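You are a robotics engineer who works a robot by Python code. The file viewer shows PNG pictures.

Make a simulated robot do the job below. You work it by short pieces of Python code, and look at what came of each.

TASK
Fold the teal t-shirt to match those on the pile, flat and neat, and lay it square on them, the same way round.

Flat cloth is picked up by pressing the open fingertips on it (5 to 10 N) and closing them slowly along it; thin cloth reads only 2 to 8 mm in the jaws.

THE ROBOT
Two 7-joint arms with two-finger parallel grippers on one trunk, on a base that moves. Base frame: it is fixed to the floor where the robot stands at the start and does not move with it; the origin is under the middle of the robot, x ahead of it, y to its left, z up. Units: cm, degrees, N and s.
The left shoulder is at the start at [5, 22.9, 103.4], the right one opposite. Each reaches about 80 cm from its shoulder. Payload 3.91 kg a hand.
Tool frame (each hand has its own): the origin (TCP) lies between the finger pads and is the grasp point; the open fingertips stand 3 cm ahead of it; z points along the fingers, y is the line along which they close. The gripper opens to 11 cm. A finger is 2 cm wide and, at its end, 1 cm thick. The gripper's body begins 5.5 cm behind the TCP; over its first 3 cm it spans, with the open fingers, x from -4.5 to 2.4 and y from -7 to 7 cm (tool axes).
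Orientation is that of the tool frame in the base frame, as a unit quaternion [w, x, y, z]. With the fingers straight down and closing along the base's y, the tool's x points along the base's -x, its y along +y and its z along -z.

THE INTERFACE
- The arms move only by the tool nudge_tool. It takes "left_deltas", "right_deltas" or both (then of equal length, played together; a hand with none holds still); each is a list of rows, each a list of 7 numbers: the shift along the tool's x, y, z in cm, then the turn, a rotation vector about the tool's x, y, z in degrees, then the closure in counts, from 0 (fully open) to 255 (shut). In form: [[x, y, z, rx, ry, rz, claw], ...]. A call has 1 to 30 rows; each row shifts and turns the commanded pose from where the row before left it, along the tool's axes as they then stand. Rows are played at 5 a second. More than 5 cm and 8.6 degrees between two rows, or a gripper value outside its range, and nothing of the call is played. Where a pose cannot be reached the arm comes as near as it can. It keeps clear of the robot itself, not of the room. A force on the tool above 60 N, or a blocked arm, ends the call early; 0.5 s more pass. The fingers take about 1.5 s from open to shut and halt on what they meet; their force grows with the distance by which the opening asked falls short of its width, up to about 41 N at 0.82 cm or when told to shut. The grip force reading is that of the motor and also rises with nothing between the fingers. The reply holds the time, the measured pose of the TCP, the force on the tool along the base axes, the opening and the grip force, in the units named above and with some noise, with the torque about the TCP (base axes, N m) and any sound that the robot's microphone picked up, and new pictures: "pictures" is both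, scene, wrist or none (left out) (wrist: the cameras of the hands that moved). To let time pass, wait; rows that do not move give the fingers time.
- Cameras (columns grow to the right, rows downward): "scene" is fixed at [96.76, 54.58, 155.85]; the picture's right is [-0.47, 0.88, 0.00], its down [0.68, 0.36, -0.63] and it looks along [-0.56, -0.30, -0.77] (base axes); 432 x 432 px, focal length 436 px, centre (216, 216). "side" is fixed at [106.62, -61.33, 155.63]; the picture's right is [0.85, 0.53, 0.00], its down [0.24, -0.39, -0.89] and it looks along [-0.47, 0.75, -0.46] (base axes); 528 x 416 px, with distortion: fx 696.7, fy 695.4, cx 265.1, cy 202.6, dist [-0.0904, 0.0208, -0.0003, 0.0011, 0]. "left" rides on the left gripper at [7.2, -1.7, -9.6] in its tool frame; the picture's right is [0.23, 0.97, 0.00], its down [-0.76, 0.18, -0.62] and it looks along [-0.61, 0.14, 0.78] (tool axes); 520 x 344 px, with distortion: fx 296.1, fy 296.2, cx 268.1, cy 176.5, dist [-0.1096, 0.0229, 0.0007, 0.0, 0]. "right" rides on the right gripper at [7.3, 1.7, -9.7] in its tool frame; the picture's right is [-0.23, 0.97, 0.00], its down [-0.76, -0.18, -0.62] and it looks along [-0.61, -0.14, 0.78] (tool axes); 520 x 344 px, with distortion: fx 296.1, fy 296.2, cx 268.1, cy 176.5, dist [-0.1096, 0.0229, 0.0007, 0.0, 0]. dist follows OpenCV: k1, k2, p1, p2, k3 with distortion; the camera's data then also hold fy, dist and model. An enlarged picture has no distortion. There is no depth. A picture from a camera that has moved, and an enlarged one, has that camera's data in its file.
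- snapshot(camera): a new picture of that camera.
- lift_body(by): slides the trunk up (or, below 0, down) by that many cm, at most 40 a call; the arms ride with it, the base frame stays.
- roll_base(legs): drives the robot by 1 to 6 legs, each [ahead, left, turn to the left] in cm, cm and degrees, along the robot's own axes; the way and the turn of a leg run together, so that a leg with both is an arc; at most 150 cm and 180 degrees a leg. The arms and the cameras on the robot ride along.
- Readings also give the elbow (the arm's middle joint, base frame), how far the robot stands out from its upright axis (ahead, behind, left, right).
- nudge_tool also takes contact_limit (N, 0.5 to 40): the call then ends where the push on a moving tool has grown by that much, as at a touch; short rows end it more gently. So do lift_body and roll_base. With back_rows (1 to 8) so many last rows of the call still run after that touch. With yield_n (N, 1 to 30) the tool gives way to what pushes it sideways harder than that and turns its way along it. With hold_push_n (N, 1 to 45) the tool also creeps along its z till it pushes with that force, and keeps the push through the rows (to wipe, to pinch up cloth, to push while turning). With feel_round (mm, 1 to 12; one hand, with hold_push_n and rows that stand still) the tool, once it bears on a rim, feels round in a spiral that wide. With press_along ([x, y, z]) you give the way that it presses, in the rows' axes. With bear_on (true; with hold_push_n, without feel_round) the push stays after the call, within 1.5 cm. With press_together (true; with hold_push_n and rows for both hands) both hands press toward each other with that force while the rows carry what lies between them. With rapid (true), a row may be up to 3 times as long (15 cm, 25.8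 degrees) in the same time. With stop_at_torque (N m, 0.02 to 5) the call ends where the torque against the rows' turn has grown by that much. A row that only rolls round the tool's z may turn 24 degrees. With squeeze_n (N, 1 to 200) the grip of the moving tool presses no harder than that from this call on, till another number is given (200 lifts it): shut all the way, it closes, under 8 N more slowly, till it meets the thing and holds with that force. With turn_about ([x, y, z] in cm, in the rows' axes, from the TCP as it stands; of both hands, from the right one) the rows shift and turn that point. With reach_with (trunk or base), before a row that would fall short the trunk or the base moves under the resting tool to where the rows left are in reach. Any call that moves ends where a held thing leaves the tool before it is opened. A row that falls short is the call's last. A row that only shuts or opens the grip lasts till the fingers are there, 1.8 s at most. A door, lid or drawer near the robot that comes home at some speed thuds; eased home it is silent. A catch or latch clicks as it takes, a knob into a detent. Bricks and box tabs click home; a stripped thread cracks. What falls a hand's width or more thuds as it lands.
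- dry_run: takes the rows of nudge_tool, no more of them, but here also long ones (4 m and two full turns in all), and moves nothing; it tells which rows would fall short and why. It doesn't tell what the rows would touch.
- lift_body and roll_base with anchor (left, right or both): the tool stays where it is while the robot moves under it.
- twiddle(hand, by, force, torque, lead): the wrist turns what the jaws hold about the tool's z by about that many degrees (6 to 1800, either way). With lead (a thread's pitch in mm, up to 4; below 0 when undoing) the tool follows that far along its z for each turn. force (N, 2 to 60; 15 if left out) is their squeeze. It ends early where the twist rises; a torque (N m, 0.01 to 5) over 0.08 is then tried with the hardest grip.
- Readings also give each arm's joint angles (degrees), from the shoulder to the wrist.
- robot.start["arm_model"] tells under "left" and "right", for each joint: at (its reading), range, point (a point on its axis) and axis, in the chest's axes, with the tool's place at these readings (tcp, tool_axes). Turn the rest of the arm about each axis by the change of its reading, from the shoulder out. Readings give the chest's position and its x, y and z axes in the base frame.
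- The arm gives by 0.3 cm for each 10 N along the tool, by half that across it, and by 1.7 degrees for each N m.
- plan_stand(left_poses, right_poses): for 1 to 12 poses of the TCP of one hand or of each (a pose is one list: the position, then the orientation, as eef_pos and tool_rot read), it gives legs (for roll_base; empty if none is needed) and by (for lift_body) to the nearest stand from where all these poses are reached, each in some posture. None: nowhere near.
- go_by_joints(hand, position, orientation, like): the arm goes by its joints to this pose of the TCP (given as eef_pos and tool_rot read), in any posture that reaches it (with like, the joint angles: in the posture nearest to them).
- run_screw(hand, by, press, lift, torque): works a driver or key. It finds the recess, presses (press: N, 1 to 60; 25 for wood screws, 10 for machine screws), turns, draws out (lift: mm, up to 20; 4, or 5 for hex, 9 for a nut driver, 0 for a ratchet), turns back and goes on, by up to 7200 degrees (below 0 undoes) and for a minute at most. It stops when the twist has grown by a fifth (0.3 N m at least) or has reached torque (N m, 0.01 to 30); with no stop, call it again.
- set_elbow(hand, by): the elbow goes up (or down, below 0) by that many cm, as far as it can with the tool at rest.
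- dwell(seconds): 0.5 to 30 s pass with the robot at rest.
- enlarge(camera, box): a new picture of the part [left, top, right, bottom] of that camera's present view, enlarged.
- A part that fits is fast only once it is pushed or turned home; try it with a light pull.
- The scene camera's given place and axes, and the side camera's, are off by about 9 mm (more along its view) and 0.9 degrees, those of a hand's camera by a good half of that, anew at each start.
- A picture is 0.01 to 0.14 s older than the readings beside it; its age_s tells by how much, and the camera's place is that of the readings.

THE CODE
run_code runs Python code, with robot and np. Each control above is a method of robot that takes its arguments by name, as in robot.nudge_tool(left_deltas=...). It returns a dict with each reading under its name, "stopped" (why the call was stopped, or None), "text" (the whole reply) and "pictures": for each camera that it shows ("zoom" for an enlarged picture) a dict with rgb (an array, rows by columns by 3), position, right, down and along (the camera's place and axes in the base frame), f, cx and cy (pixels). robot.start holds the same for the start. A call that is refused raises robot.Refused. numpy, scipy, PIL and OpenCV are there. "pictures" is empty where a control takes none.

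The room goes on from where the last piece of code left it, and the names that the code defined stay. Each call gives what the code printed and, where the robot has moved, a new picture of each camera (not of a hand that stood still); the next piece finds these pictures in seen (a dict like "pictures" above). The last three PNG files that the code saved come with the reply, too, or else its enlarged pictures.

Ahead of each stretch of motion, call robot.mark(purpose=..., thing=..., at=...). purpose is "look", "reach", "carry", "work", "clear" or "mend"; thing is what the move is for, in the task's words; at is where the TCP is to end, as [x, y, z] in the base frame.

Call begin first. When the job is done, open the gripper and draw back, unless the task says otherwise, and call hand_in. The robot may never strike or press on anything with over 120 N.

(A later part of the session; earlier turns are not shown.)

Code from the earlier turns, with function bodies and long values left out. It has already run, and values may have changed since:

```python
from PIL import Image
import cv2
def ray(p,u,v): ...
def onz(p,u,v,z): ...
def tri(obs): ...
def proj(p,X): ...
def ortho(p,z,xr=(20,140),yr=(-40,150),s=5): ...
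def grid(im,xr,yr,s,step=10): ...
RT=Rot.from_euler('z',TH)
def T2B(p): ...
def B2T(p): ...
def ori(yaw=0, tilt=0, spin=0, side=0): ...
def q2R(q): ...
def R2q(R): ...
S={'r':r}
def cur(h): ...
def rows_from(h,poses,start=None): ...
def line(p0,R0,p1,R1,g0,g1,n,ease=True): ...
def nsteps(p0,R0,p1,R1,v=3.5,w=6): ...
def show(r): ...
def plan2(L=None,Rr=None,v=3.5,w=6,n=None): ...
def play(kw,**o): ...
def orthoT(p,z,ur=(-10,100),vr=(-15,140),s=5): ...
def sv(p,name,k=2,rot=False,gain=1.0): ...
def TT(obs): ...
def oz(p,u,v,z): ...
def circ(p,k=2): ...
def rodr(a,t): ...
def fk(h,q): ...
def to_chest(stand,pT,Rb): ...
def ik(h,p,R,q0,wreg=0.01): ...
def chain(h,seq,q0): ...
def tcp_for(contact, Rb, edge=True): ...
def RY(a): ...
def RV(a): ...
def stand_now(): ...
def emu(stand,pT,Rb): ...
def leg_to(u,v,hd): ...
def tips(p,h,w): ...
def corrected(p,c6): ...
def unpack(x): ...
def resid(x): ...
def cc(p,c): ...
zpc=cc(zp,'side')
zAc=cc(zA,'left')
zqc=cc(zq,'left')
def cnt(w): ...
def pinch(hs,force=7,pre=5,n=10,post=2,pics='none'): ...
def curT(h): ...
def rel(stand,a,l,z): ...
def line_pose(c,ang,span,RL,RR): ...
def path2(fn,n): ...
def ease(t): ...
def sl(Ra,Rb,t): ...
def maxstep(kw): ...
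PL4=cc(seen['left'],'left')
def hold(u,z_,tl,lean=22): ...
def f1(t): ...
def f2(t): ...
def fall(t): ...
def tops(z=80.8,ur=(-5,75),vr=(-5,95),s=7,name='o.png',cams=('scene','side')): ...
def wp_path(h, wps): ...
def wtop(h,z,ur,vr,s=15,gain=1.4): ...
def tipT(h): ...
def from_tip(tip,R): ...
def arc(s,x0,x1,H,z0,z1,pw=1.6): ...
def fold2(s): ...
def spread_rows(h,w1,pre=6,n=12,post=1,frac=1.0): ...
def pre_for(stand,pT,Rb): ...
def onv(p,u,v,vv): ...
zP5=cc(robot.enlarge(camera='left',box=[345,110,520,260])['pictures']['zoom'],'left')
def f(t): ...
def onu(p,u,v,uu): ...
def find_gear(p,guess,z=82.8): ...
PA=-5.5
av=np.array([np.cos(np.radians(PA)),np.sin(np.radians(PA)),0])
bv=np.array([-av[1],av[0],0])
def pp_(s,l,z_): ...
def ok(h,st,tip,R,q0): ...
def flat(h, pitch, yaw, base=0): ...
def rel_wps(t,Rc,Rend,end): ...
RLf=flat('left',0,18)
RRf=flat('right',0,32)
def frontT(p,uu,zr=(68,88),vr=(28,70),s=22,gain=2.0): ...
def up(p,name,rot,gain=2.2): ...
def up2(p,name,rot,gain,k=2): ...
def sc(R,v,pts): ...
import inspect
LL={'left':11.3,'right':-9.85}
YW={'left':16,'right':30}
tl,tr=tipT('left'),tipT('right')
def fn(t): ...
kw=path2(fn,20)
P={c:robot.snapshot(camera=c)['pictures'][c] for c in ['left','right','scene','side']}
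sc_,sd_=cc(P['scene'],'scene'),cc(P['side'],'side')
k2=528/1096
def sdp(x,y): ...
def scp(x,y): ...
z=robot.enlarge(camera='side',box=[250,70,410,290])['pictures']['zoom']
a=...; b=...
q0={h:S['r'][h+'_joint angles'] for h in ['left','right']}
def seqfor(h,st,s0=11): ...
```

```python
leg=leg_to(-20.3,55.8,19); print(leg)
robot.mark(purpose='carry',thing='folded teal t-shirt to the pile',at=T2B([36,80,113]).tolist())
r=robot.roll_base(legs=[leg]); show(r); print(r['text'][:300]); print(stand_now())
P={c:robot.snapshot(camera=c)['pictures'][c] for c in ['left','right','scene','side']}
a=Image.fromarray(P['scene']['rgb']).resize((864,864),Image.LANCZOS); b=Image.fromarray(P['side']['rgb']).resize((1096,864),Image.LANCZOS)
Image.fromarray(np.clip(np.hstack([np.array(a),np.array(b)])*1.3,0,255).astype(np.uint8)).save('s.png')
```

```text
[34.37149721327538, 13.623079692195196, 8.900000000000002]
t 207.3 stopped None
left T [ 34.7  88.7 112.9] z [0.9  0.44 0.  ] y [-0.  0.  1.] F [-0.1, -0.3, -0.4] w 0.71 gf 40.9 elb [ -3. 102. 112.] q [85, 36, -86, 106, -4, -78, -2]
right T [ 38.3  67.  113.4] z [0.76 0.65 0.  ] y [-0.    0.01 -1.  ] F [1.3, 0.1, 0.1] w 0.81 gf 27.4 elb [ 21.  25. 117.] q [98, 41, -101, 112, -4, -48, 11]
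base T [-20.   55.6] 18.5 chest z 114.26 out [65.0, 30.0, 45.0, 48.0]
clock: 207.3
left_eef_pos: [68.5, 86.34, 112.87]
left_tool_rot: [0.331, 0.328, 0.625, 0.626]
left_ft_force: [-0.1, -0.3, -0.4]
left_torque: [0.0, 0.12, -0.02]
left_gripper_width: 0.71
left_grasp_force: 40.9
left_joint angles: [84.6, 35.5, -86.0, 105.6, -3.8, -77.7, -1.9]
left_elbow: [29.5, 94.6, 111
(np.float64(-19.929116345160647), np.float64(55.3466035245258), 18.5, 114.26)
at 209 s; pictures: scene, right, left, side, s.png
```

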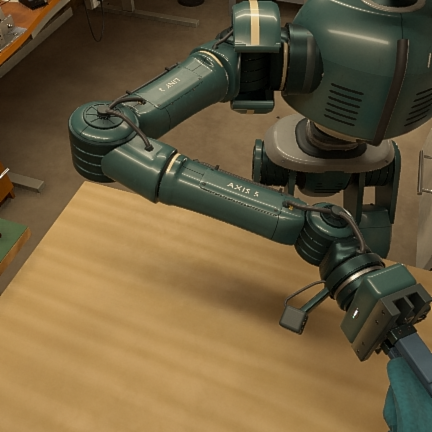

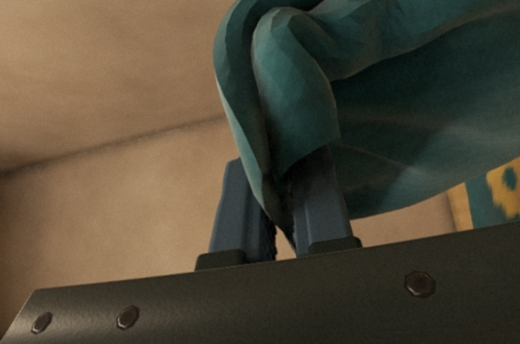

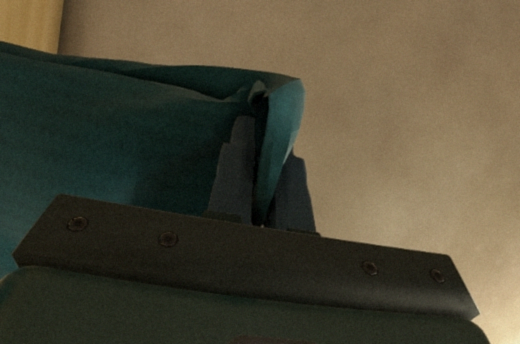

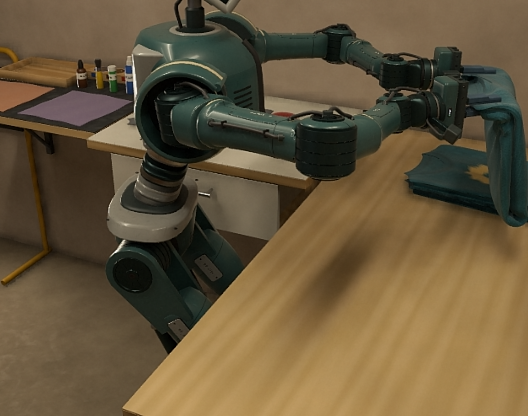

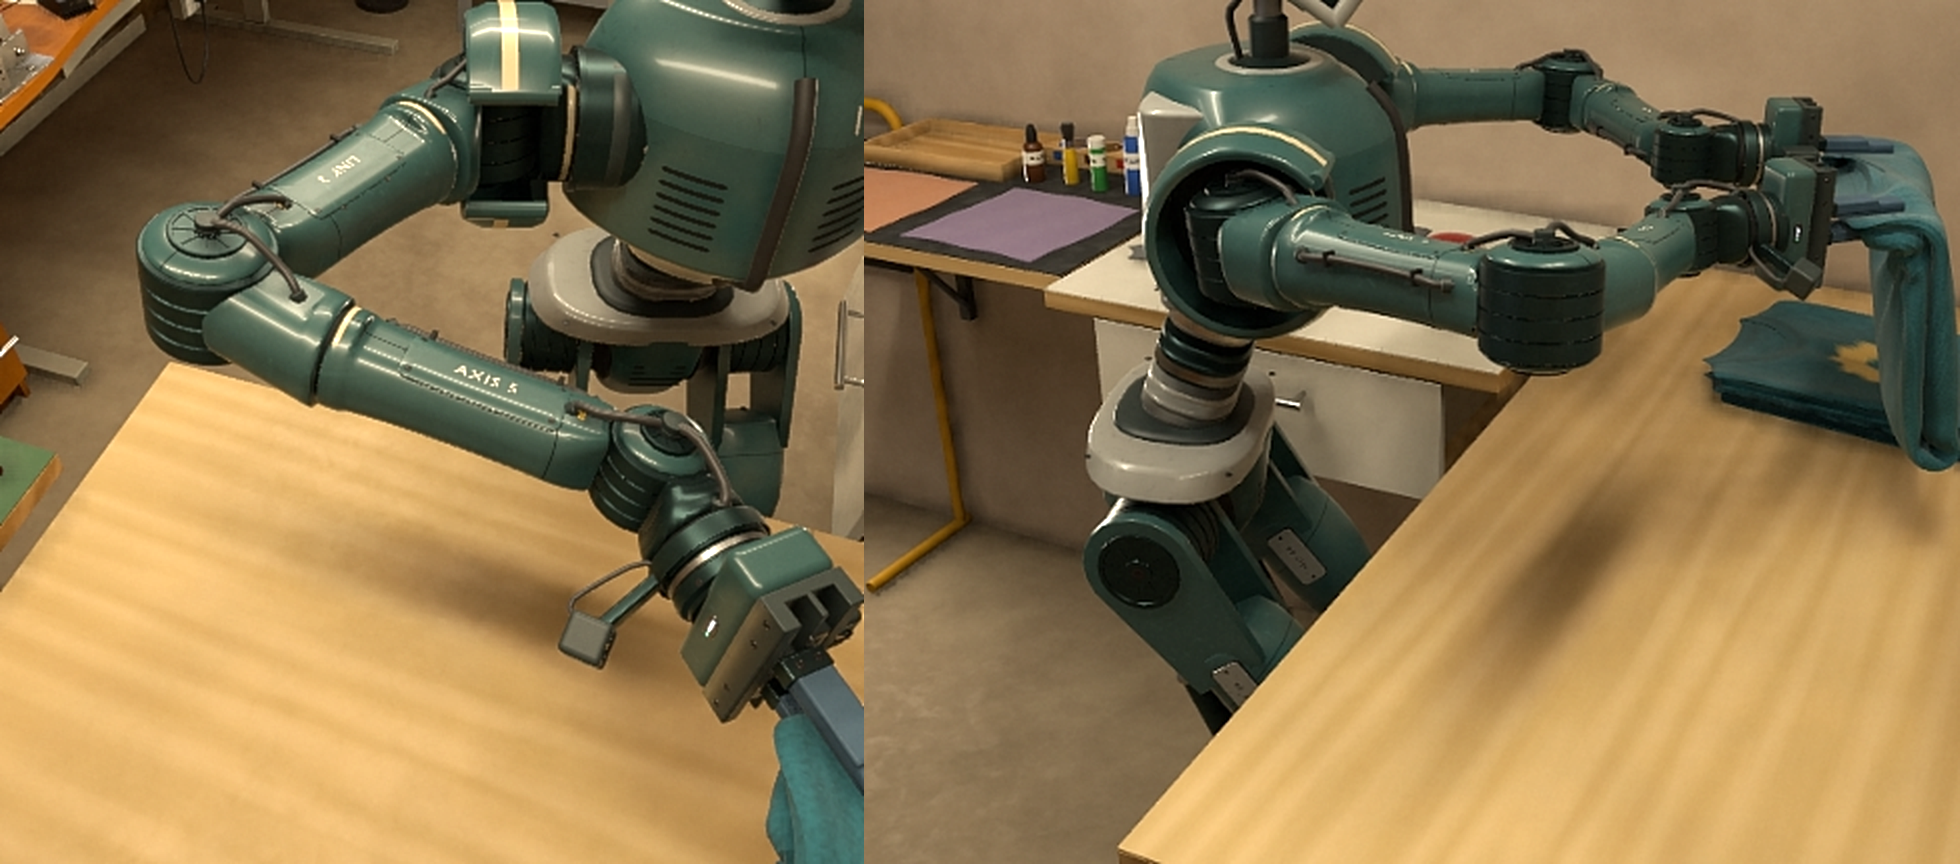

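```python
pr=cc(P['right'],'right'); sd_=cc(P['side'],'side')
z=robot.enlarge(camera='right',box=[420,150,520,250])['pictures']['zoom']; sv(z,'z.png',1.2,gain=1.6)
ims=[wtop('right',82.8,(15,60),(80,125),s=16,gain=1.8),wtop('side',82.8,(15,60),(80,125),s=16,gain=1.6)]
Image.fromarray(np.hstack(ims)).save('o.png')
k2=528/1096
def sdp(x,y): return (sd_,(x-864)*k2-0.26,y*416/864-0.26)
for h,(x,y) in {'right':(1905,203),'left':(1893,147)}.items():
    t=tipT(h); p,a,b=sdp(x,y); print(h,t.round(1),oz(p,a,b,t[2]+0.95))
```

```text
right [ 40.6  69.  113.4] [ 41.8  69.1 114.4]
left [ 37.4  90.  112.9] [ 38.3  89.4 113.8]
at 209 s; pictures: z.png, o.png
```

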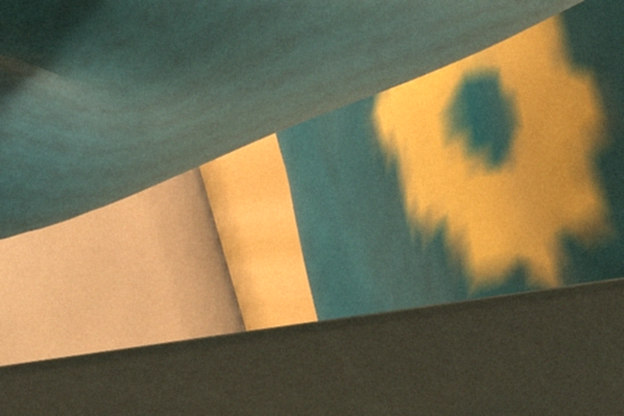

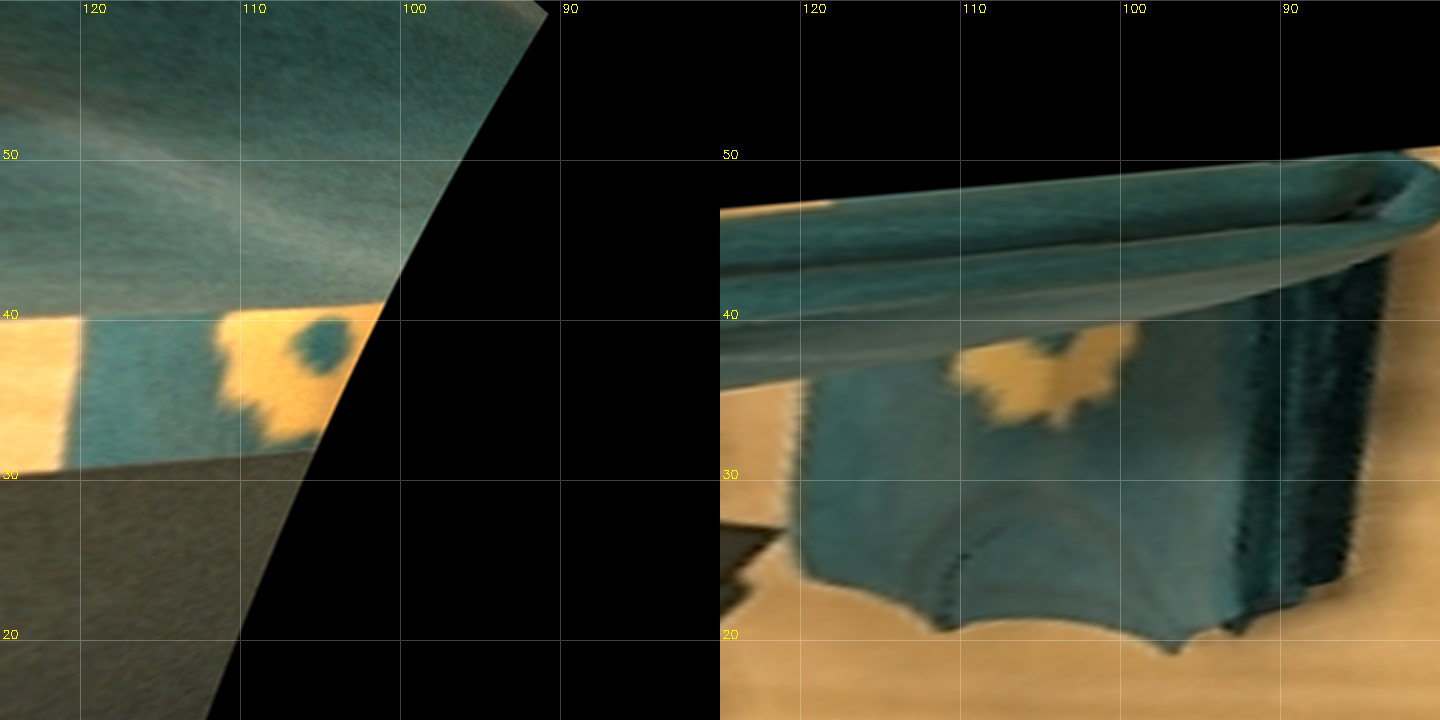

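```python
sc2=cc(P['scene'],'scene')
def scp(x,y): return (sc2,x/2-0.25,y/2-0.25)
before=TT([scp(316,203),sdp(1314,346)]); after=TT([scp(587,640),sdp(1803,277)])
print(before,after)
pb=from_tip([11.789,38.634,113.506],RRf); Rb=RT.inv()*RRf
loc=Rb.inv().apply(before[0]-pb); print('cube in tool',loc)
pa,Ra=curT('right'); pred=pa+(RT.inv()*Ra).apply(loc); print('pred',pred,'seen',after[0],'diff',after[0]-pred)
z1=robot.enlarge(camera='side',box=[395,130,528,235])['pictures']['zoom']; sv(z1,'z.png',2,gain=1.8)
print(z1['rgb'].shape)
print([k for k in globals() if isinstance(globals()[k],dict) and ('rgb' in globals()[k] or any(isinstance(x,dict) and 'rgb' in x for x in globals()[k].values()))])
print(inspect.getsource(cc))
```

```text
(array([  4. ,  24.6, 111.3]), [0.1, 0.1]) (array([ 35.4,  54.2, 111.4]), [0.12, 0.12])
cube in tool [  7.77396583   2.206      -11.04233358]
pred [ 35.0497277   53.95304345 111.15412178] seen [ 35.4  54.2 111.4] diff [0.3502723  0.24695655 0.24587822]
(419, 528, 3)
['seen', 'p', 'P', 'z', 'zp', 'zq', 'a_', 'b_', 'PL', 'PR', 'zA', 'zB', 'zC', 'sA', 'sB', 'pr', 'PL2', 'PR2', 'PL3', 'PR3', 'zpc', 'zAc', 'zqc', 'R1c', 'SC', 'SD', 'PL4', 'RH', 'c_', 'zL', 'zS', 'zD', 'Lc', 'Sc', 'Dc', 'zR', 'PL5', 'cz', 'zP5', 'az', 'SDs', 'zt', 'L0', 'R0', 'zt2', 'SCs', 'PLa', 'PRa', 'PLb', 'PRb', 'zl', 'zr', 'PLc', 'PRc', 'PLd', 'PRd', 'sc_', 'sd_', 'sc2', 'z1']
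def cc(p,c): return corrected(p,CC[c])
at 209 s; pictures: z.png
```

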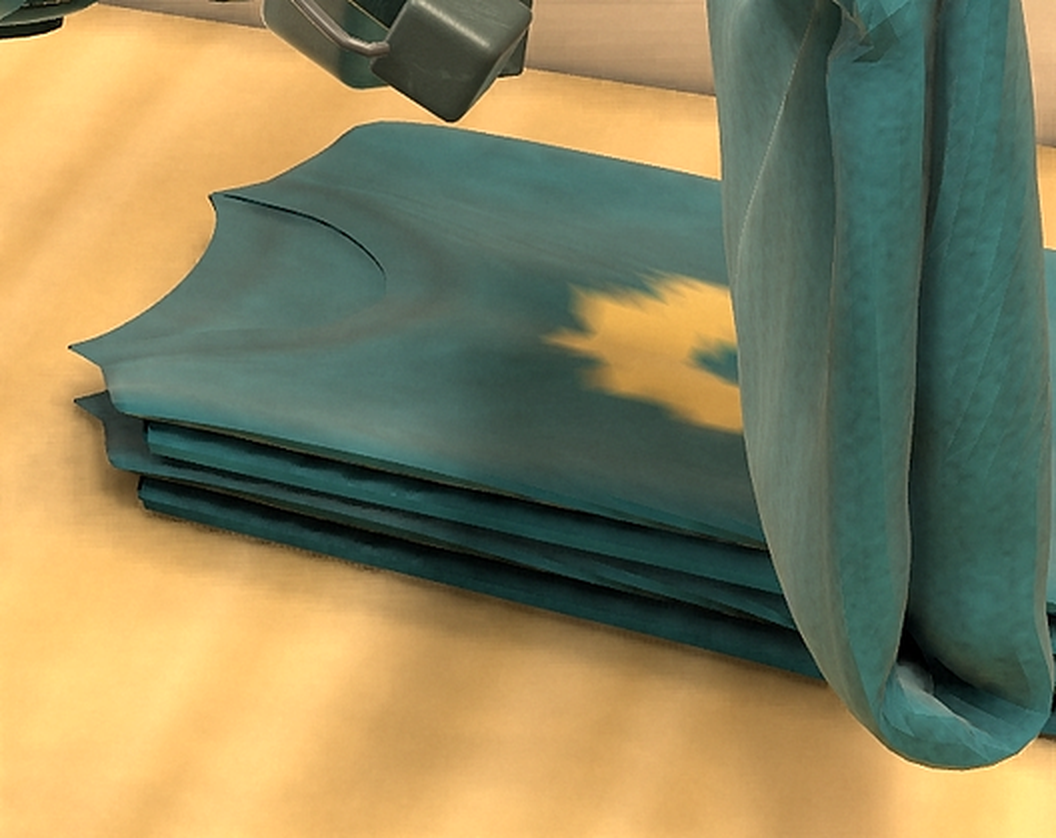

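```python
cands={}
for k in ['zp','zq','a_','b_','PL','PR','zA','zB','zC','sA','sB','PL2','PR2','PL3','PR3','zpc','zAc','zqc','R1c','PL4','RH','c_','zL','zS','zD','Lc','zR','PL5','cz','zP5','az','zt','L0','R0','zt2','PLa','PRa','PLb','PRb','zl','zr','PLc','PRc','PLd','PRd']:
    p=globals()[k]
    if 'rgb' not in p: print(k,'dict',list(p)); continue
    X=T2B(np.array([[40,103.5,83.2]])); uv=proj(p,X)[0]
    infront=np.dot(X[0]-np.array(p['position']),p['along'])>0
    H,W=p['rgb'].shape[:2]
    if infront and 0<uv[0]<W and 0<uv[1]<H:
        print(k,B2T(p['position']).round(1),round(p['f']),uv.round(0),(W,H)); cands[k]=p
ims=[]
for k,p in cands.items():
    q=dict(p); q['rgb']=np.clip(p['rgb']*1.5,0,255).astype(np.uint8)
    im=orthoT(q,83.2,(14,62),(82,126),9); cv2.putText(im,k,(150,30),0,0.8,(255,255,255),2); ims.append(im)
while len(ims)%4: ims.append(np.zeros_like(ims[0]))
Image.fromarray(np.vstack([np.hstack(ims[i:i+4]) for i in range(0,len(ims),4)])).save('o.png')
```

```text
zp [ 51.1 -63.  155.6] 2609 [379. 166.] (528, 419)
zq [-29.6  39.  121.5] 725 [315. 211.] (520, 347)
PL [ -0.5  63.5 134.5] 296 [316. 125.] (520, 344)
PR [ -2.6  30.5 134.3] 296 [511.  84.] (520, 344)
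zA [ -0.5  63.5 134.5] 670 [233. 222.] (520, 347)
zC [ -0.5  63.5 134.5] 1034 [361. 313.] (520, 347)
zpc [ 51.3 -63.9 156. ] 2609 [387. 192.] (528, 419)
zAc [ -1.7  63.4 135.3] 670 [230. 224.] (520, 347)
zqc [-30.3  39.4 122.6] 725 [309. 207.] (520, 347)
PL4 [ 26.1  30.8 143.5] 296 [454. 214.] (520, 344)
PL5 [  3.8  52.5 130.3] 296 [446. 209.] (520, 344)
cz [ 51.3 -63.9 156. ] 957 [460. 203.] (528, 419)
zP5 [  3.8  52.5 130.3] 628 [280. 225.] (520, 347)
L0 [-30.3  39.4 122.6] 296 [472. 297.] (520, 344)
PRa [-10.9  27.   94.6] 296 [216. 160.] (520, 344)
PRb [-15.9  21.4  77.6] 296 [283.  97.] (520, 344)
zr [-6.2 25.5 77.3] 518 [149.  94.] (520, 347)
PRc [-5.6 26.6 77.8] 296 [286. 118.] (520, 344)
PRd [-5.6 26.6 77.8] 296 [286. 118.] (520, 344)
at 209 s; pictures: none, as the robot has not moved
```

View /tmp/o.png

```text
The path /tmp/o.png does not exist. Please provide a valid path.
```

```python
views={'zpc':zpc,'zAc':zAc,'zqc':zqc,'zP5':zP5,'PL4':PL4}
for k in ['zP5','PL4','PL5']: print(k,list(globals()[k].keys()))
rows=[]
for zz in [82.8,84.0]:
    ims=[]
    for k,p in views.items():
        q=dict(p); q['rgb']=np.clip(p['rgb']*1.5,0,255).astype(np.uint8)
        im=orthoT(q,zz,(14,62),(82,126),9); cv2.putText(im,k+' %.1f'%zz,(150,40),0,0.8,(255,255,255),2); ims.append(im)
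    rows.append(np.hstack(ims))
Image.fromarray(np.vstack(rows)).save('o2.png')
```

```text
zP5 ['position', 'right', 'down', 'along', 'f', 'cx', 'cy', 'age_s', 'rgb']
PL4 ['position', 'right', 'down', 'along', 'f', 'cx', 'cy', 'fy', 'dist', 'model', 'age_s', 'rgb']
PL5 ['position', 'right', 'down', 'along', 'f', 'cx', 'cy', 'fy', 'dist', 'model', 'age_s', 'rgb']
at 209 s; pictures: o2.png
```

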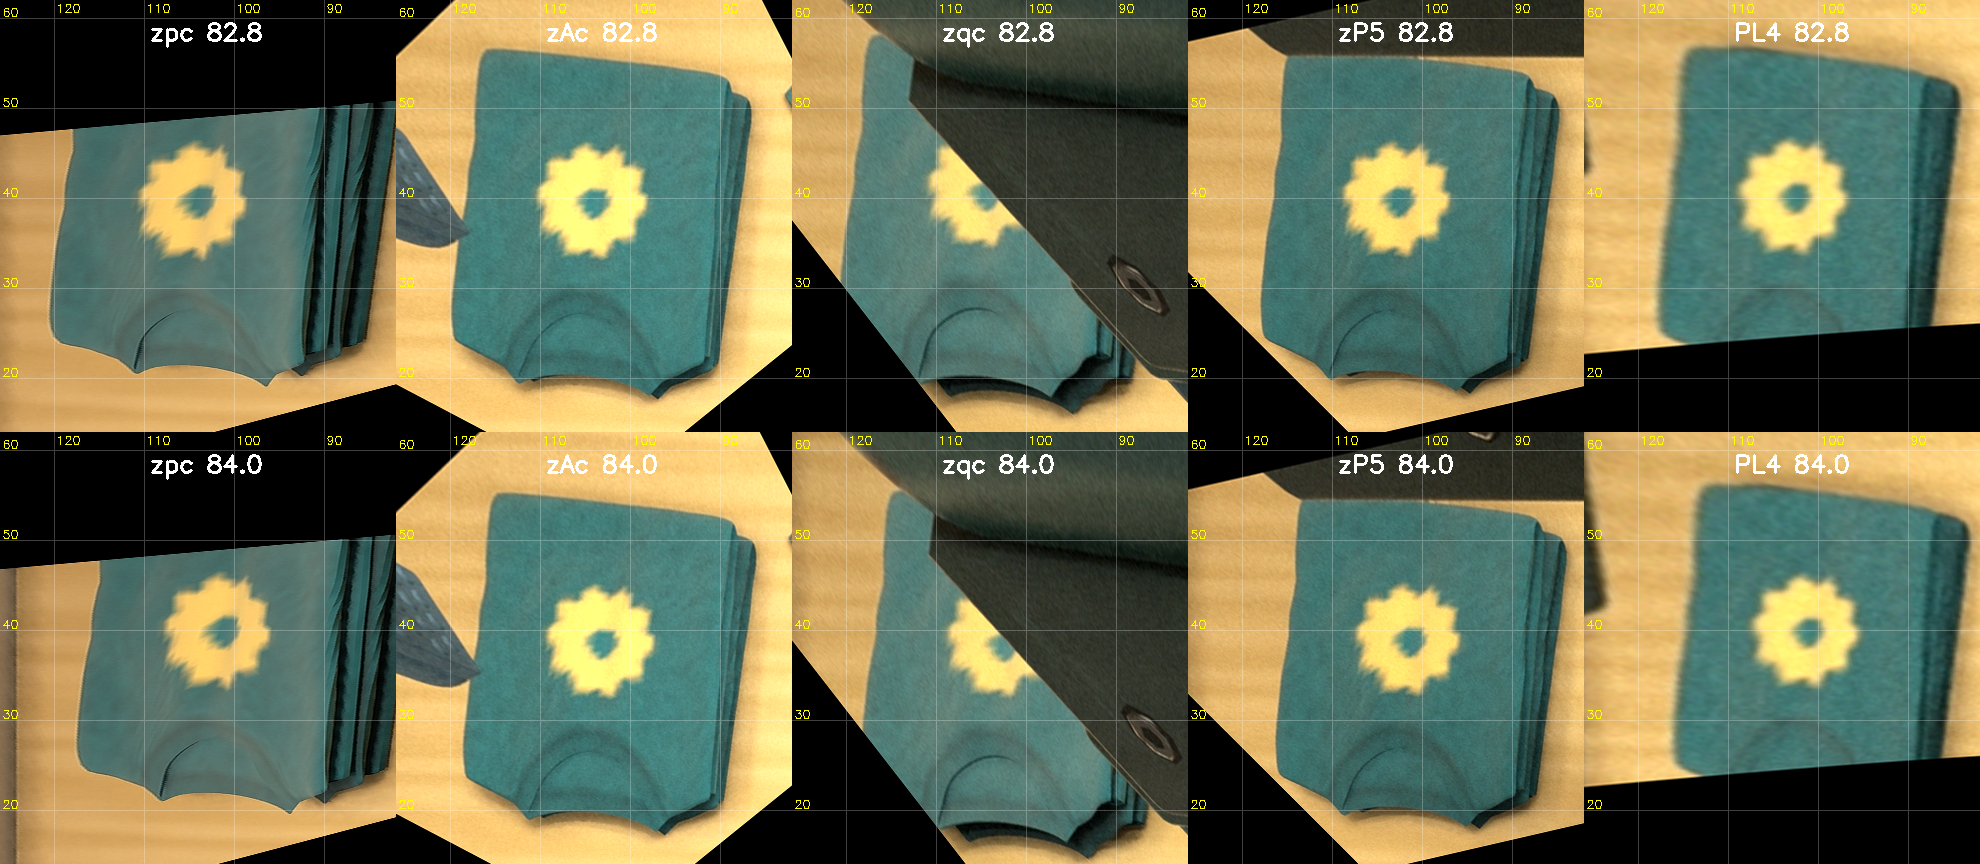

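```python
from scipy.optimize import minimize
G0=np.array([39.4,103.6,0.]); print(av,bv,PA)
Lp=27.0;N=36;ds=Lp/N
def shape(th): return np.concatenate([[0],np.cumsum(np.cos(th))*ds]),np.concatenate([[0],-np.cumsum(np.sin(th))*ds])
def solve(c,pit,h,th0,H=0.0):
    def E(th):
        x,z_=shape(th); k=np.diff(np.concatenate([[np.radians(pit)],th]))/ds; k[0]*=np.sqrt(2)
        pen=np.minimum(z_+h,0)
        return 0.5*c**3*np.sum(k**2)*ds+np.sum((z_[1:]+z_[:-1])/2)*ds+30*np.sum(pen**2)*ds-H*x[-1]
    s=minimize(E,th0,method='L-BFGS-B'); return s.x
for c in [5,6,7,8]:
    th=solve(c,0,100,np.full(N,1.2)); x,z_=shape(th); print(c,x[-1].round(1),z_[-1].round(1),x[14].round(1),z_[14].round(1))
c=6.6
th=solve(c,0,100,np.full(N,1.2))
tab=[]
for h,pit in [(25,0),(24,0),(23,0),(22,1),(20,3),(18,6),(15,10),(12,14),(9,18),(6,22),(4,25),(2,28),(0.5,30)]:
    th=solve(c,pit,h,th); x,z_=shape(th); tab.append((h,pit,x[-1])); print(h,pit,'X',x[-1].round(1),'end angle',np.degrees(th[-1]).round(0),'max',np.degrees(th.max()).round(0))
```

```text
[ 0.9953962  -0.09584575  0.        ] [0.09584575 0.9953962  0.        ] -5.5
5 3.3 -25.7 3.2 -9.2
6 4.5 -25.3 4.2 -8.8
7 6.0 -24.7 5.1 -8.3
8 7.8 -24.1 6.0 -7.7
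25 0 X 5.4 end angle 89.0 max 89.0
24 0 X 9.3 end angle 72.0 max 80.0
23 0 X 11.9 end angle 57.0 max 76.0
22 1 X 13.8 end angle 45.0 max 74.0
20 3 X 16.3 end angle 27.0 max 70.0
18 6 X 17.9 end angle 13.0 max 68.0
15 10 X 20.1 end angle 0.0 max 63.0
12 14 X 22.3 end angle -1.0 max 54.0
9 18 X 24.1 end angle -0.0 max 45.0
6 22 X 25.5 end angle -0.0 max 35.0
4 25 X 26.2 end angle -0.0 max 28.0
2 28 X 26.7 end angle -0.0 max 27.0
0.5 30 X 26.9 end angle -0.0 max 24.0
at 209 s; pictures: none, as the robot has not moved
```

```python
LL={'left':11.45,'right':-9.75}; DS={'left':0.35,'right':-0.35}; DZ={'left':-0.28,'right':0.28}
def pose(h,s,z_,pit,zf=1.0,yw=None,dl=0):
    R=flat(h,pit,YW[h] if yw is None else yw,PA); return from_tip(pp_(s+DS[h],LL[h]+dl,z_+DZ[h]*zf),R),R
KN=np.array([(110.5,10.6,0),(108.7,10.4,0),(107.7,9.8,0),(106.7,8.6,0),(105.7,7.1,0.5),(104.7,5.6,1),(103,2.9,3),(101.2,0.5,6),(98.7,-2.6,10),(96,-5.3,14),(93.2,-7.5,18.5),(90.3,-9.2,23),(88.3,-10.1,26),(86.4,-10.7,29),(85.2,-11.1,30)])
def drp(h,i): z_,s,p_=KN[i]; return pose(h,s,z_,p_,zf=max(0,(z_-90)/20.5))
for s0 in [10.0,10.6,11.2]:
    kw=plan2(pose('left',s0,110.5,0),pose('right',s0,110.5,0),n=16)
    print(s0,robot.dry_run(**kw)['text'][:700])
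kw={}
for h in ['left','right']:
    a=line(*cur(h),T2B(drp(h,0)[0]),drp(h,0)[1],255,255,10)+[(T2B(drp(h,i)[0]),drp(h,i)[1],255) for i in range(1,len(KN))]
    p_,R_=pose(h,-11.7,84.7,30,0); a.append((T2B(p_),R_,255))
    for k in range(1,4):
        p_,R_=pose(h,-11.7-3.3*k,85.6,30,0); a.append((T2B(p_),R_,255))
    kw[h+'_deltas']=rows_from(h,a)
print(robot.dry_run(**kw)['text'][:1500])
```

```text
10.0 every row is in reach
10.6 right hand would fall short: row 16 (row 16: joint 2 at its end (1 is at the shoulder); short by 0.3 cm and 0.0 degrees; no clear posture reaches the last pose from here; it does with the base 7.1 cm ahead and 7.1 to the left; with reach_with the robot looks for a place from which the rows are in reach)
11.2 right hand would fall short: row 16 (row 16: joint 2 at its end (1 is at the shoulder); short by 0.5 cm and 0.0 degrees; no clear posture reaches the last pose from here; it does with the base 7.1 cm ahead and 7.1 to the left; with reach_with the robot looks for a place from which the rows are in reach)
right hand would fall short: row 10, 22, 23, 24, 25, 26, 27, 28 (row 10: joint 2 at its end (1 is at the shoulder); short by 0.3 cm and 0.0 degrees; no clear posture reaches the last pose from here; it does with the base 7.1 cm ahead and 7.1 to the left; it does with the tool turned by [6.0, 4.0, 13.0] degrees about the base axes; with reach_with the robot looks for a place from which the rows are in reach)
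at 209 s; pictures: scene, side
```

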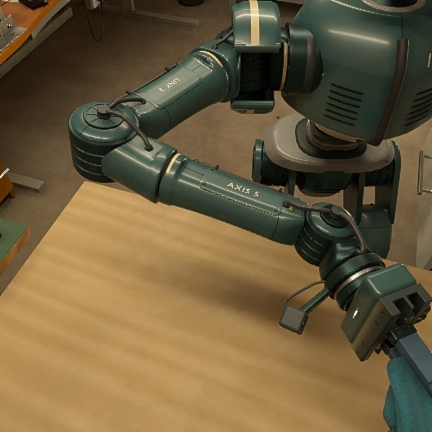

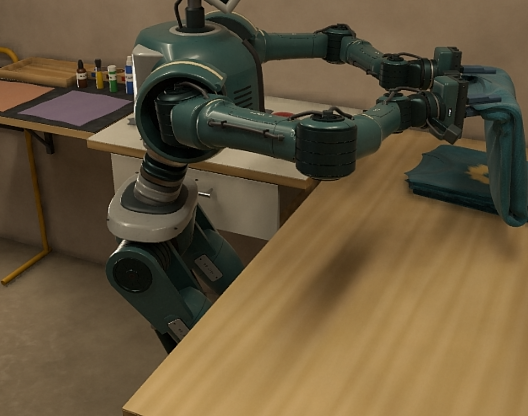

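```python
import re
def drytest(h,poses):
    a=[(T2B(p_),R_,255) for p_,R_ in poses]
    t=robot.dry_run(**{h+'_deltas':rows_from(h,a)})['text']
    m=re.search(r'short: (row [\d, ]+)\(.*?short by ([\d.]+) cm and ([\d.]+)',t)
    return t[:60] if not m else (m.group(1),m.group(2),m.group(3))
for yw in [30,33,36,39]:
    for pe in [25,30,36]:
        ps=[pose('right',10.3,110.5,0,yw=yw),pose('right',0.5,101,6,yw=yw),pose('right',-7.5,93.2,pe*.6,0,yw=yw),pose('right',-11.7,84.7,pe,0,yw=yw)]
        print(yw,pe,drytest('right',ps))
q0={h:S['r'][h+'_joint angles'] for h in ['left','right']}
now=stand_now()
def errs(st,ywr=30,pe=30):
    o=[]
    for h in ['left','right']:
        q=np.array(q0[h],float)
        for (s,z_,p_) in [(10.6,110.5,0),(0.5,101,6),(-11.7,84.7,pe)]:
            pt,R=pose(h,s,z_,p_,yw=(ywr if h=='right' else None)); p,Rc=to_chest(st,pt,R); q,e,er=ik(h,p,Rc,q)
            if s!=0.5: o.append((round(e,1),round(er,1),round(q[1]),round(q[3])))
    return o
for st in [now,(now[0],now[1],now[2],108),(now[0],now[1],now[2],104),(now[0],now[1],21,114.3),(now[0],57,19.5,114.3),(now[0],57,21,114.3),(now[0],57,21,110)]:
    print(np.round(st,1),errs(st))
```

```text
30 25 ('row 1, 2, 3, 4 ', '7.7', '5.0')
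30 30 ('row 1, 2, 3, 4 ', '7.7', '5.0')
30 36 ('row 1, 2, 3, 4 ', '7.7', '5.0')
33 25 ('row 1, 2, 3, 4 ', '7.0', '3.0')
33 30 ('row 1, 2, 3, 4 ', '7.0', '3.0')
33 36 ('row 1, 2, 3, 4 ', '7.0', '3.0')
36 25 ('row 1, 2, 3, 4 ', '6.0', '3.0')
36 30 ('row 1, 2, 3, 4 ', '6.0', '3.0')
36 36 ('row 1, 2, 3, 4 ', '6.0', '3.0')
39 25 ('row 1, 2, 3, 4 ', '5.1', '1.0')
39 30 ('row 1, 2, 3, 4 ', '5.1', '1.0')
39 36 ('row 1, 2, 3, 4 ', '5.1', '1.0')
[-19.9  55.3  18.5 114.3] [(np.float64(0.0), np.float64(0.0), 20, 16), (np.float64(0.0), np.float64(0.0), 61, 75), (np.float64(0.3), np.float64(0.2), -23, 23), (np.float64(1.0), np.float64(1.1), -23, 53)]
[-19.9  55.3  18.5 108. ] [(np.float64(0.0), np.float64(0.0), 21, 18), (np.float64(0.0), np.float64(0.0), 61, 81), (np.float64(0.3), np.float64(0.2), -23, 23), (np.float64(0.5), np.float64(0.5), -23, 57)]
[-19.9  55.3  18.5 104. ] [(np.float64(0.2), np.float64(0.1), 15, 14), (np.float64(0.0), np.float64(0.0), 42, 84), (np.float64(0.5), np.float64(0.4), -23, 23), (np.float64(0.3), np.float64(0.3), -23, 60)]
[-19.9  55.3  21.  114.3] [(np.float64(0.8), np.float64(0.3), 13, 8), (np.float64(0.0), np.float64(0.0), 57, 72), (np.float64(0.0), np.float64(0.0), -18, 30), (np.float64(0.0), np.float64(0.0), -23, 50)]
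[-19.9  57.   19.5 114.3] [(np.float64(0.0), np.float64(0.0), 21, 24), (np.float64(0.0), np.float64(0.0), 60, 77), (np.float64(0.0), np.float64(0.0), -15, 36), (np.float64(0.0), np.float64(0.0), -21, 55)]
[-19.9  57.   21.  114.3] [(np.float64(0.1), np.float64(0.0), 15, 13), (np.float64(0.0), np.float64(0.0), 57, 76), (np.float64(0.0), np.float64(0.0), -12, 40), (np.float64(0.0), np.float64(0.0), -19, 57)]
[-19.9  57.   21.  110. ] [(np.float64(0.0), np.float64(0.0), 16, 16), (np.float64(0.0), np.float64(0.0), 58, 80), (np.float64(0.0), np.float64(0.0), -11, 41), (np.float64(0.0), np.float64(0.0), -18, 63)]
at 209 s; pictures: scene, side
```

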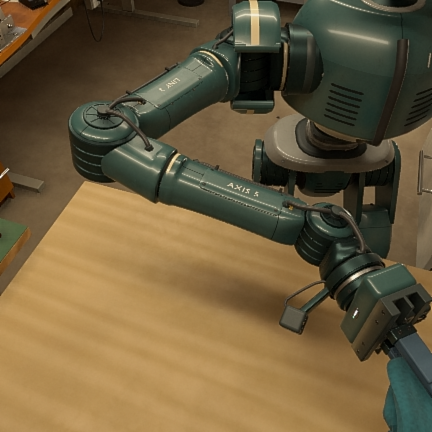

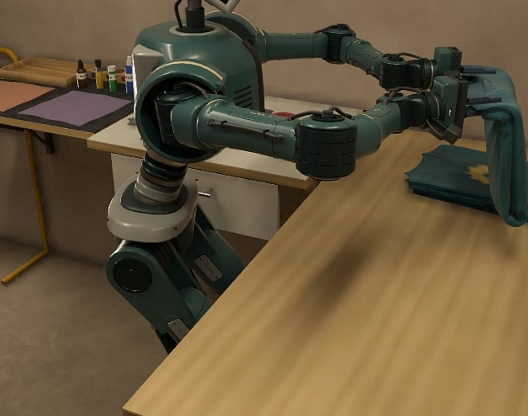

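```python
def full(h,yw0,yw1,pe,s0=10.3,n0=12,wd=None):
    K=KN.copy(); K[:,1]+= (s0-10.6)*np.clip((K[:,0]-96)/14.5,0,1); K[:,2]*=pe/30
    def d(i):
        z_,s,p_=K[i]; f=np.clip((110.5-z_)/25,0,1); return pose(h,s,z_,p_,zf=max(0,(z_-90)/20.5),yw=yw0+(yw1-yw0)*f)
    a=line(*cur(h),T2B(d(0)[0]),d(0)[1],255,255,n0)+[(T2B(d(i)[0]),d(i)[1],255) for i in range(1,len(K))]
    p_,R_=pose(h,-11.7,84.7,pe,0,yw=yw1); a.append((T2B(p_),R_,255))
    if wd is not None:
        dv=np.array([np.cos(np.radians(PA+wd)),np.sin(np.radians(PA+wd)),0])
        for k in range(1,4): a.append((T2B(p_-3*k*dv+[0,0,0.9]),R_,255))
    return robot.dry_run(**{h+'_deltas':rows_from(h,a)})['text'][:170]
for yw0,yw1,pe in [(30,30,30),(33,33,30),(33,36,30),(33,39,30),(33,36,36),(33,36,25)]:
    print(yw0,yw1,pe,full('right',yw0,yw1,pe,wd=yw1))
print(full('left',16,16,30,wd=16))
z=robot.enlarge(camera='scene',box=[332,110,432,290])['pictures']['zoom']; sv(z,'z.png',2,gain=1.8)
z=robot.enlarge(camera='side',box=[130,150,330,360])['pictures']['zoom']; sv(z,'z2.png',2,gain=1.8)
```

```text
30 30 30 right hand would fall short: row 9, 10, 11, 12 (row 9: the arm would meet the other arm; short by 2.4 cm and 2.0 degrees; another posture of the arm reaches the last pose
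33 33 30 right hand would fall short: row 9, 10, 11, 12 (row 9: the arm would meet the other arm; short by 1.8 cm and 1.0 degrees; another posture of the arm reaches the last pose
33 36 30 right hand would fall short: row 9, 10, 11, 12 (row 9: the arm would meet the other arm; short by 1.8 cm and 1.0 degrees; another posture of the arm reaches the last pose
33 39 30 right hand would fall short: row 9, 10, 11, 12 (row 9: the arm would meet the other arm; short by 1.8 cm and 1.0 degrees; another posture of the arm reaches the last pose
33 36 36 right hand would fall short: row 9, 10, 11, 12 (row 9: the arm would meet the other arm; short by 1.8 cm and 1.0 degrees; another posture of the arm reaches the last pose
33 36 25 right hand would fall short: row 9, 10, 11, 12 (row 9: the arm would meet the other arm; short by 1.8 cm and 1.0 degrees; another posture of the arm reaches the last pose
every row is in reach
at 209 s; pictures: scene, side, z.png, z2.png
```

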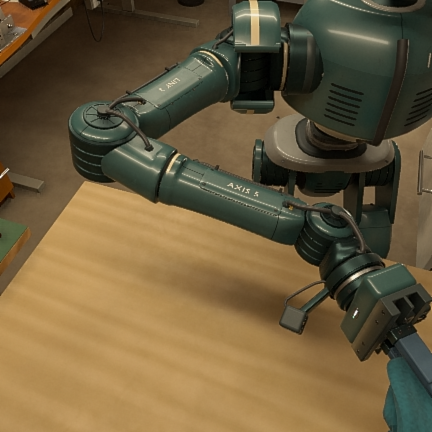

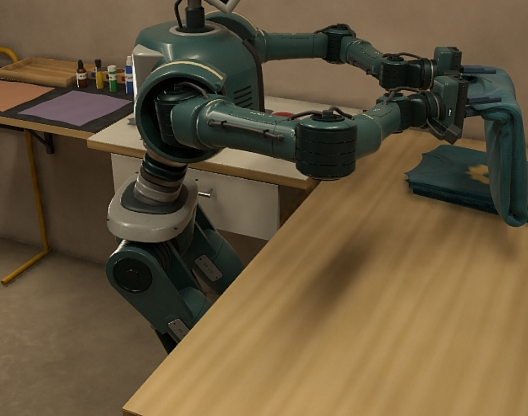

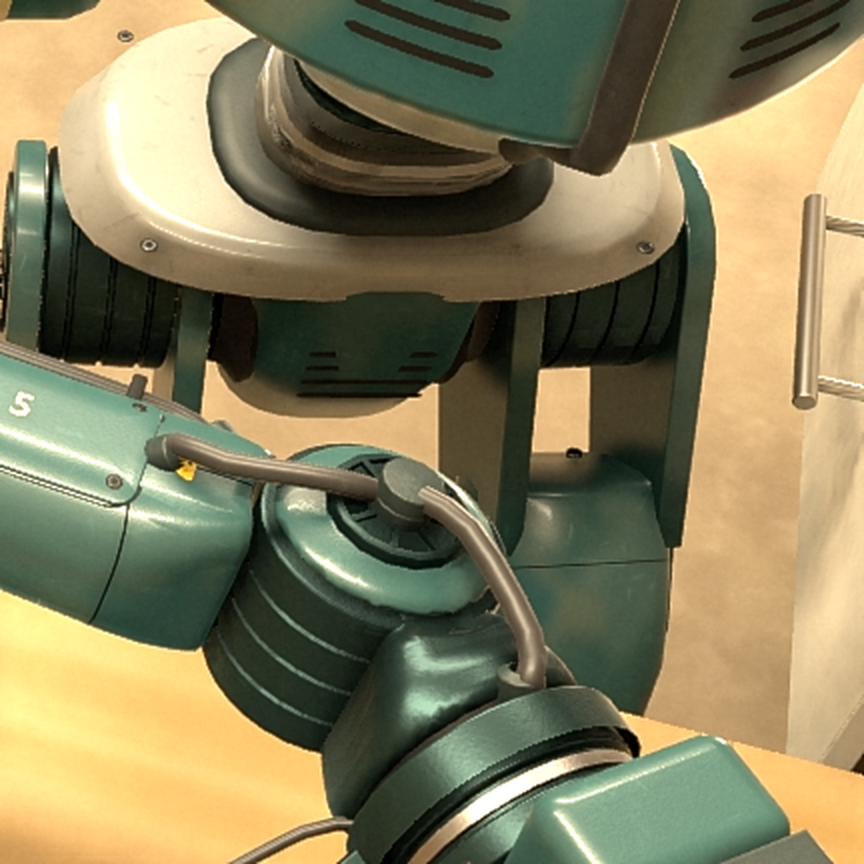

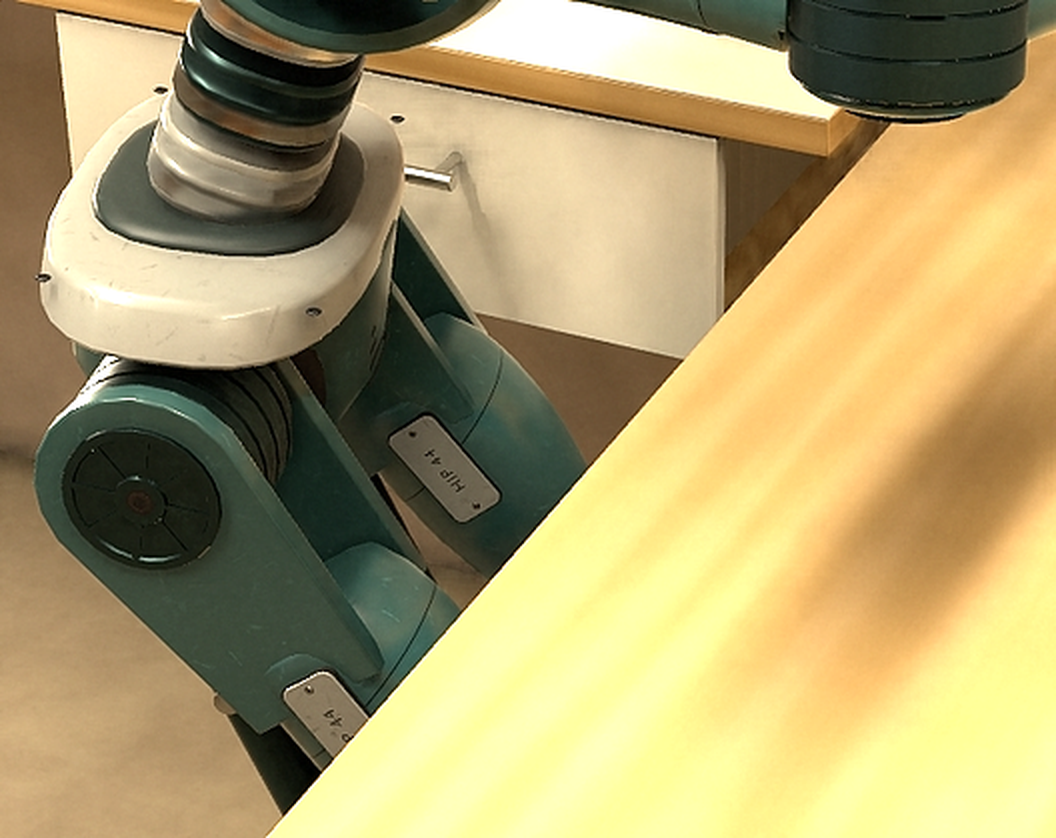

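```python
def fullrows(h,yw0,yw1,pe,s0=10.3,n0=12):
    K=KN.copy(); K[:,1]+= (s0-10.6)*np.clip((K[:,0]-96)/14.5,0,1); K[:,2]*=pe/30
    def d(i):
        z_,s,p_=K[i]; f=np.clip((110.5-z_)/25,0,1); return pose(h,s,z_,p_,zf=max(0,(z_-90)/20.5),yw=yw0+(yw1-yw0)*f)
    a=line(*cur(h),T2B(d(0)[0]),d(0)[1],255,255,n0)+[(T2B(d(i)[0]),d(i)[1],255) for i in range(1,len(K))]
    p_,R_=pose(h,-11.7,84.7,pe,0,yw=yw1); a.append((T2B(p_),R_,255))
    dv=np.array([np.cos(np.radians(PA+yw1)),np.sin(np.radians(PA+yw1)),0])
    for k in range(1,4): a.append((T2B(p_-3*k*dv+[0,0,0.9]),R_,255))
    return rows_from(h,a)
for yw0,yw1,pe in [(30,30,30),(33,33,30),(33,35,30),(33,37,30),(33,35,36),(33,35,25)]:
    print(yw0,yw1,pe,robot.dry_run(left_deltas=fullrows('left',16,16,30),right_deltas=fullrows('right',yw0,yw1,pe))['text'][:190])
```

```text
30 30 30 right hand would fall short: row 13, 24, 25, 26, 27 (row 13: joint 2 at its end (1 is at the shoulder); short by 1.0 cm and 0.0 degrees; another posture of the arm reaches the last pose; wit
33 33 30 right hand would fall short: row 26, 27 (row 26: joint 2 at its end (1 is at the shoulder); short by 1.2 cm and 1.0 degrees; another posture of the arm reaches the last pose; with reach_with
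33 35 30 every row is in reach
33 37 30 every row is in reach
33 35 36 right hand would fall short: row 27 (row 27: the arm would meet the robot's body; short by 0.5 cm and 0.0 degrees; another posture of the arm reaches the last pose; with reach_with the robot
33 35 25 every row is in reach
at 209 s; pictures: scene, side
```

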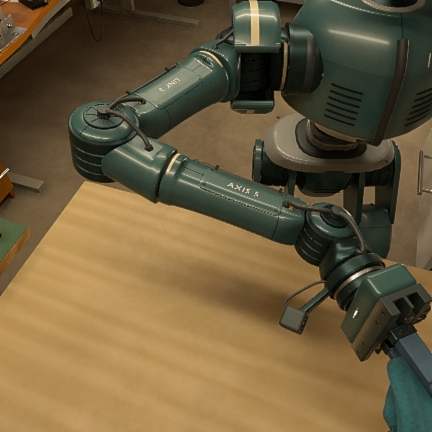

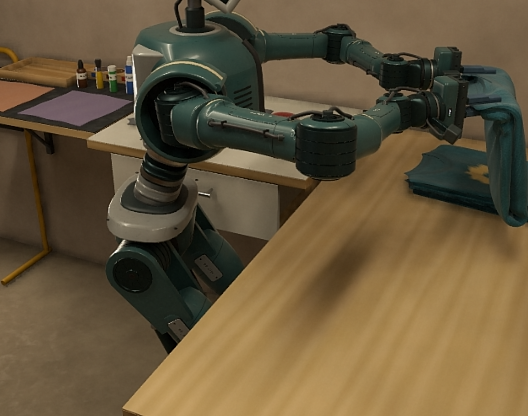

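```python
kw=plan2(pose('left',10.5,110.5,0,yw=16),pose('right',10.5,110.5,0,yw=33),n=20)
print(maxstep(kw),robot.dry_run(**kw)['text'][:300])
robot.mark(purpose='carry',thing='folded teal t-shirt onto the pile',at=T2B(pp_(-14,0.8,86)).tolist())
r=play(kw)
print(tipT('left').round(1),pp_(10.85,11.45,110.2).round(1),tipT('right').round(1),pp_(10.15,-9.75,110.8).round(1))
P={c:robot.snapshot(camera=c)['pictures'][c] for c in ['left','right','side']}
z=robot.enlarge(camera='side',box=[368,20,528,250])['pictures']['zoom']; sv(z,'z.png',2,gain=1.6)
```

```text
{'left_deltas': (np.float64(1.8), np.float64(1.0), 20), 'right_deltas': (np.float64(1.7), np.float64(0.8), 20)} every row is in reach
t 213.8 stopped None
left T [ 48.2 113.5 110.3] z [ 0.98  0.19 -0.  ] y [ 0. -0.  1.] F [-0.5, -0.2, -0.5] w 0.71 gf 40.6 elb [  2.  97. 111.] q [83, 22, -70, 20, -18, 10, -1]
right T [ 45.9  91.5 110.8] z [ 0.89  0.46 -0.  ] y [-0.  0. -1.] F [1.3, 0.1, 0.3] w 0.78 gf 26.9 elb [ 15.  56. 113.] q [88, -21, -98, 27, 0, -38, 8]
base T [-19.9  55.7] 18.5 chest z 114.21 out [86.0, 30.0, 45.0, 30.0]
[ 51.2 114.  110.3] [ 51.3 114.  110.2] [ 48.5  92.9 110.8] [ 48.6  92.9 110.8]
at 214 s; pictures: scene, right, left, side, z.png
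```

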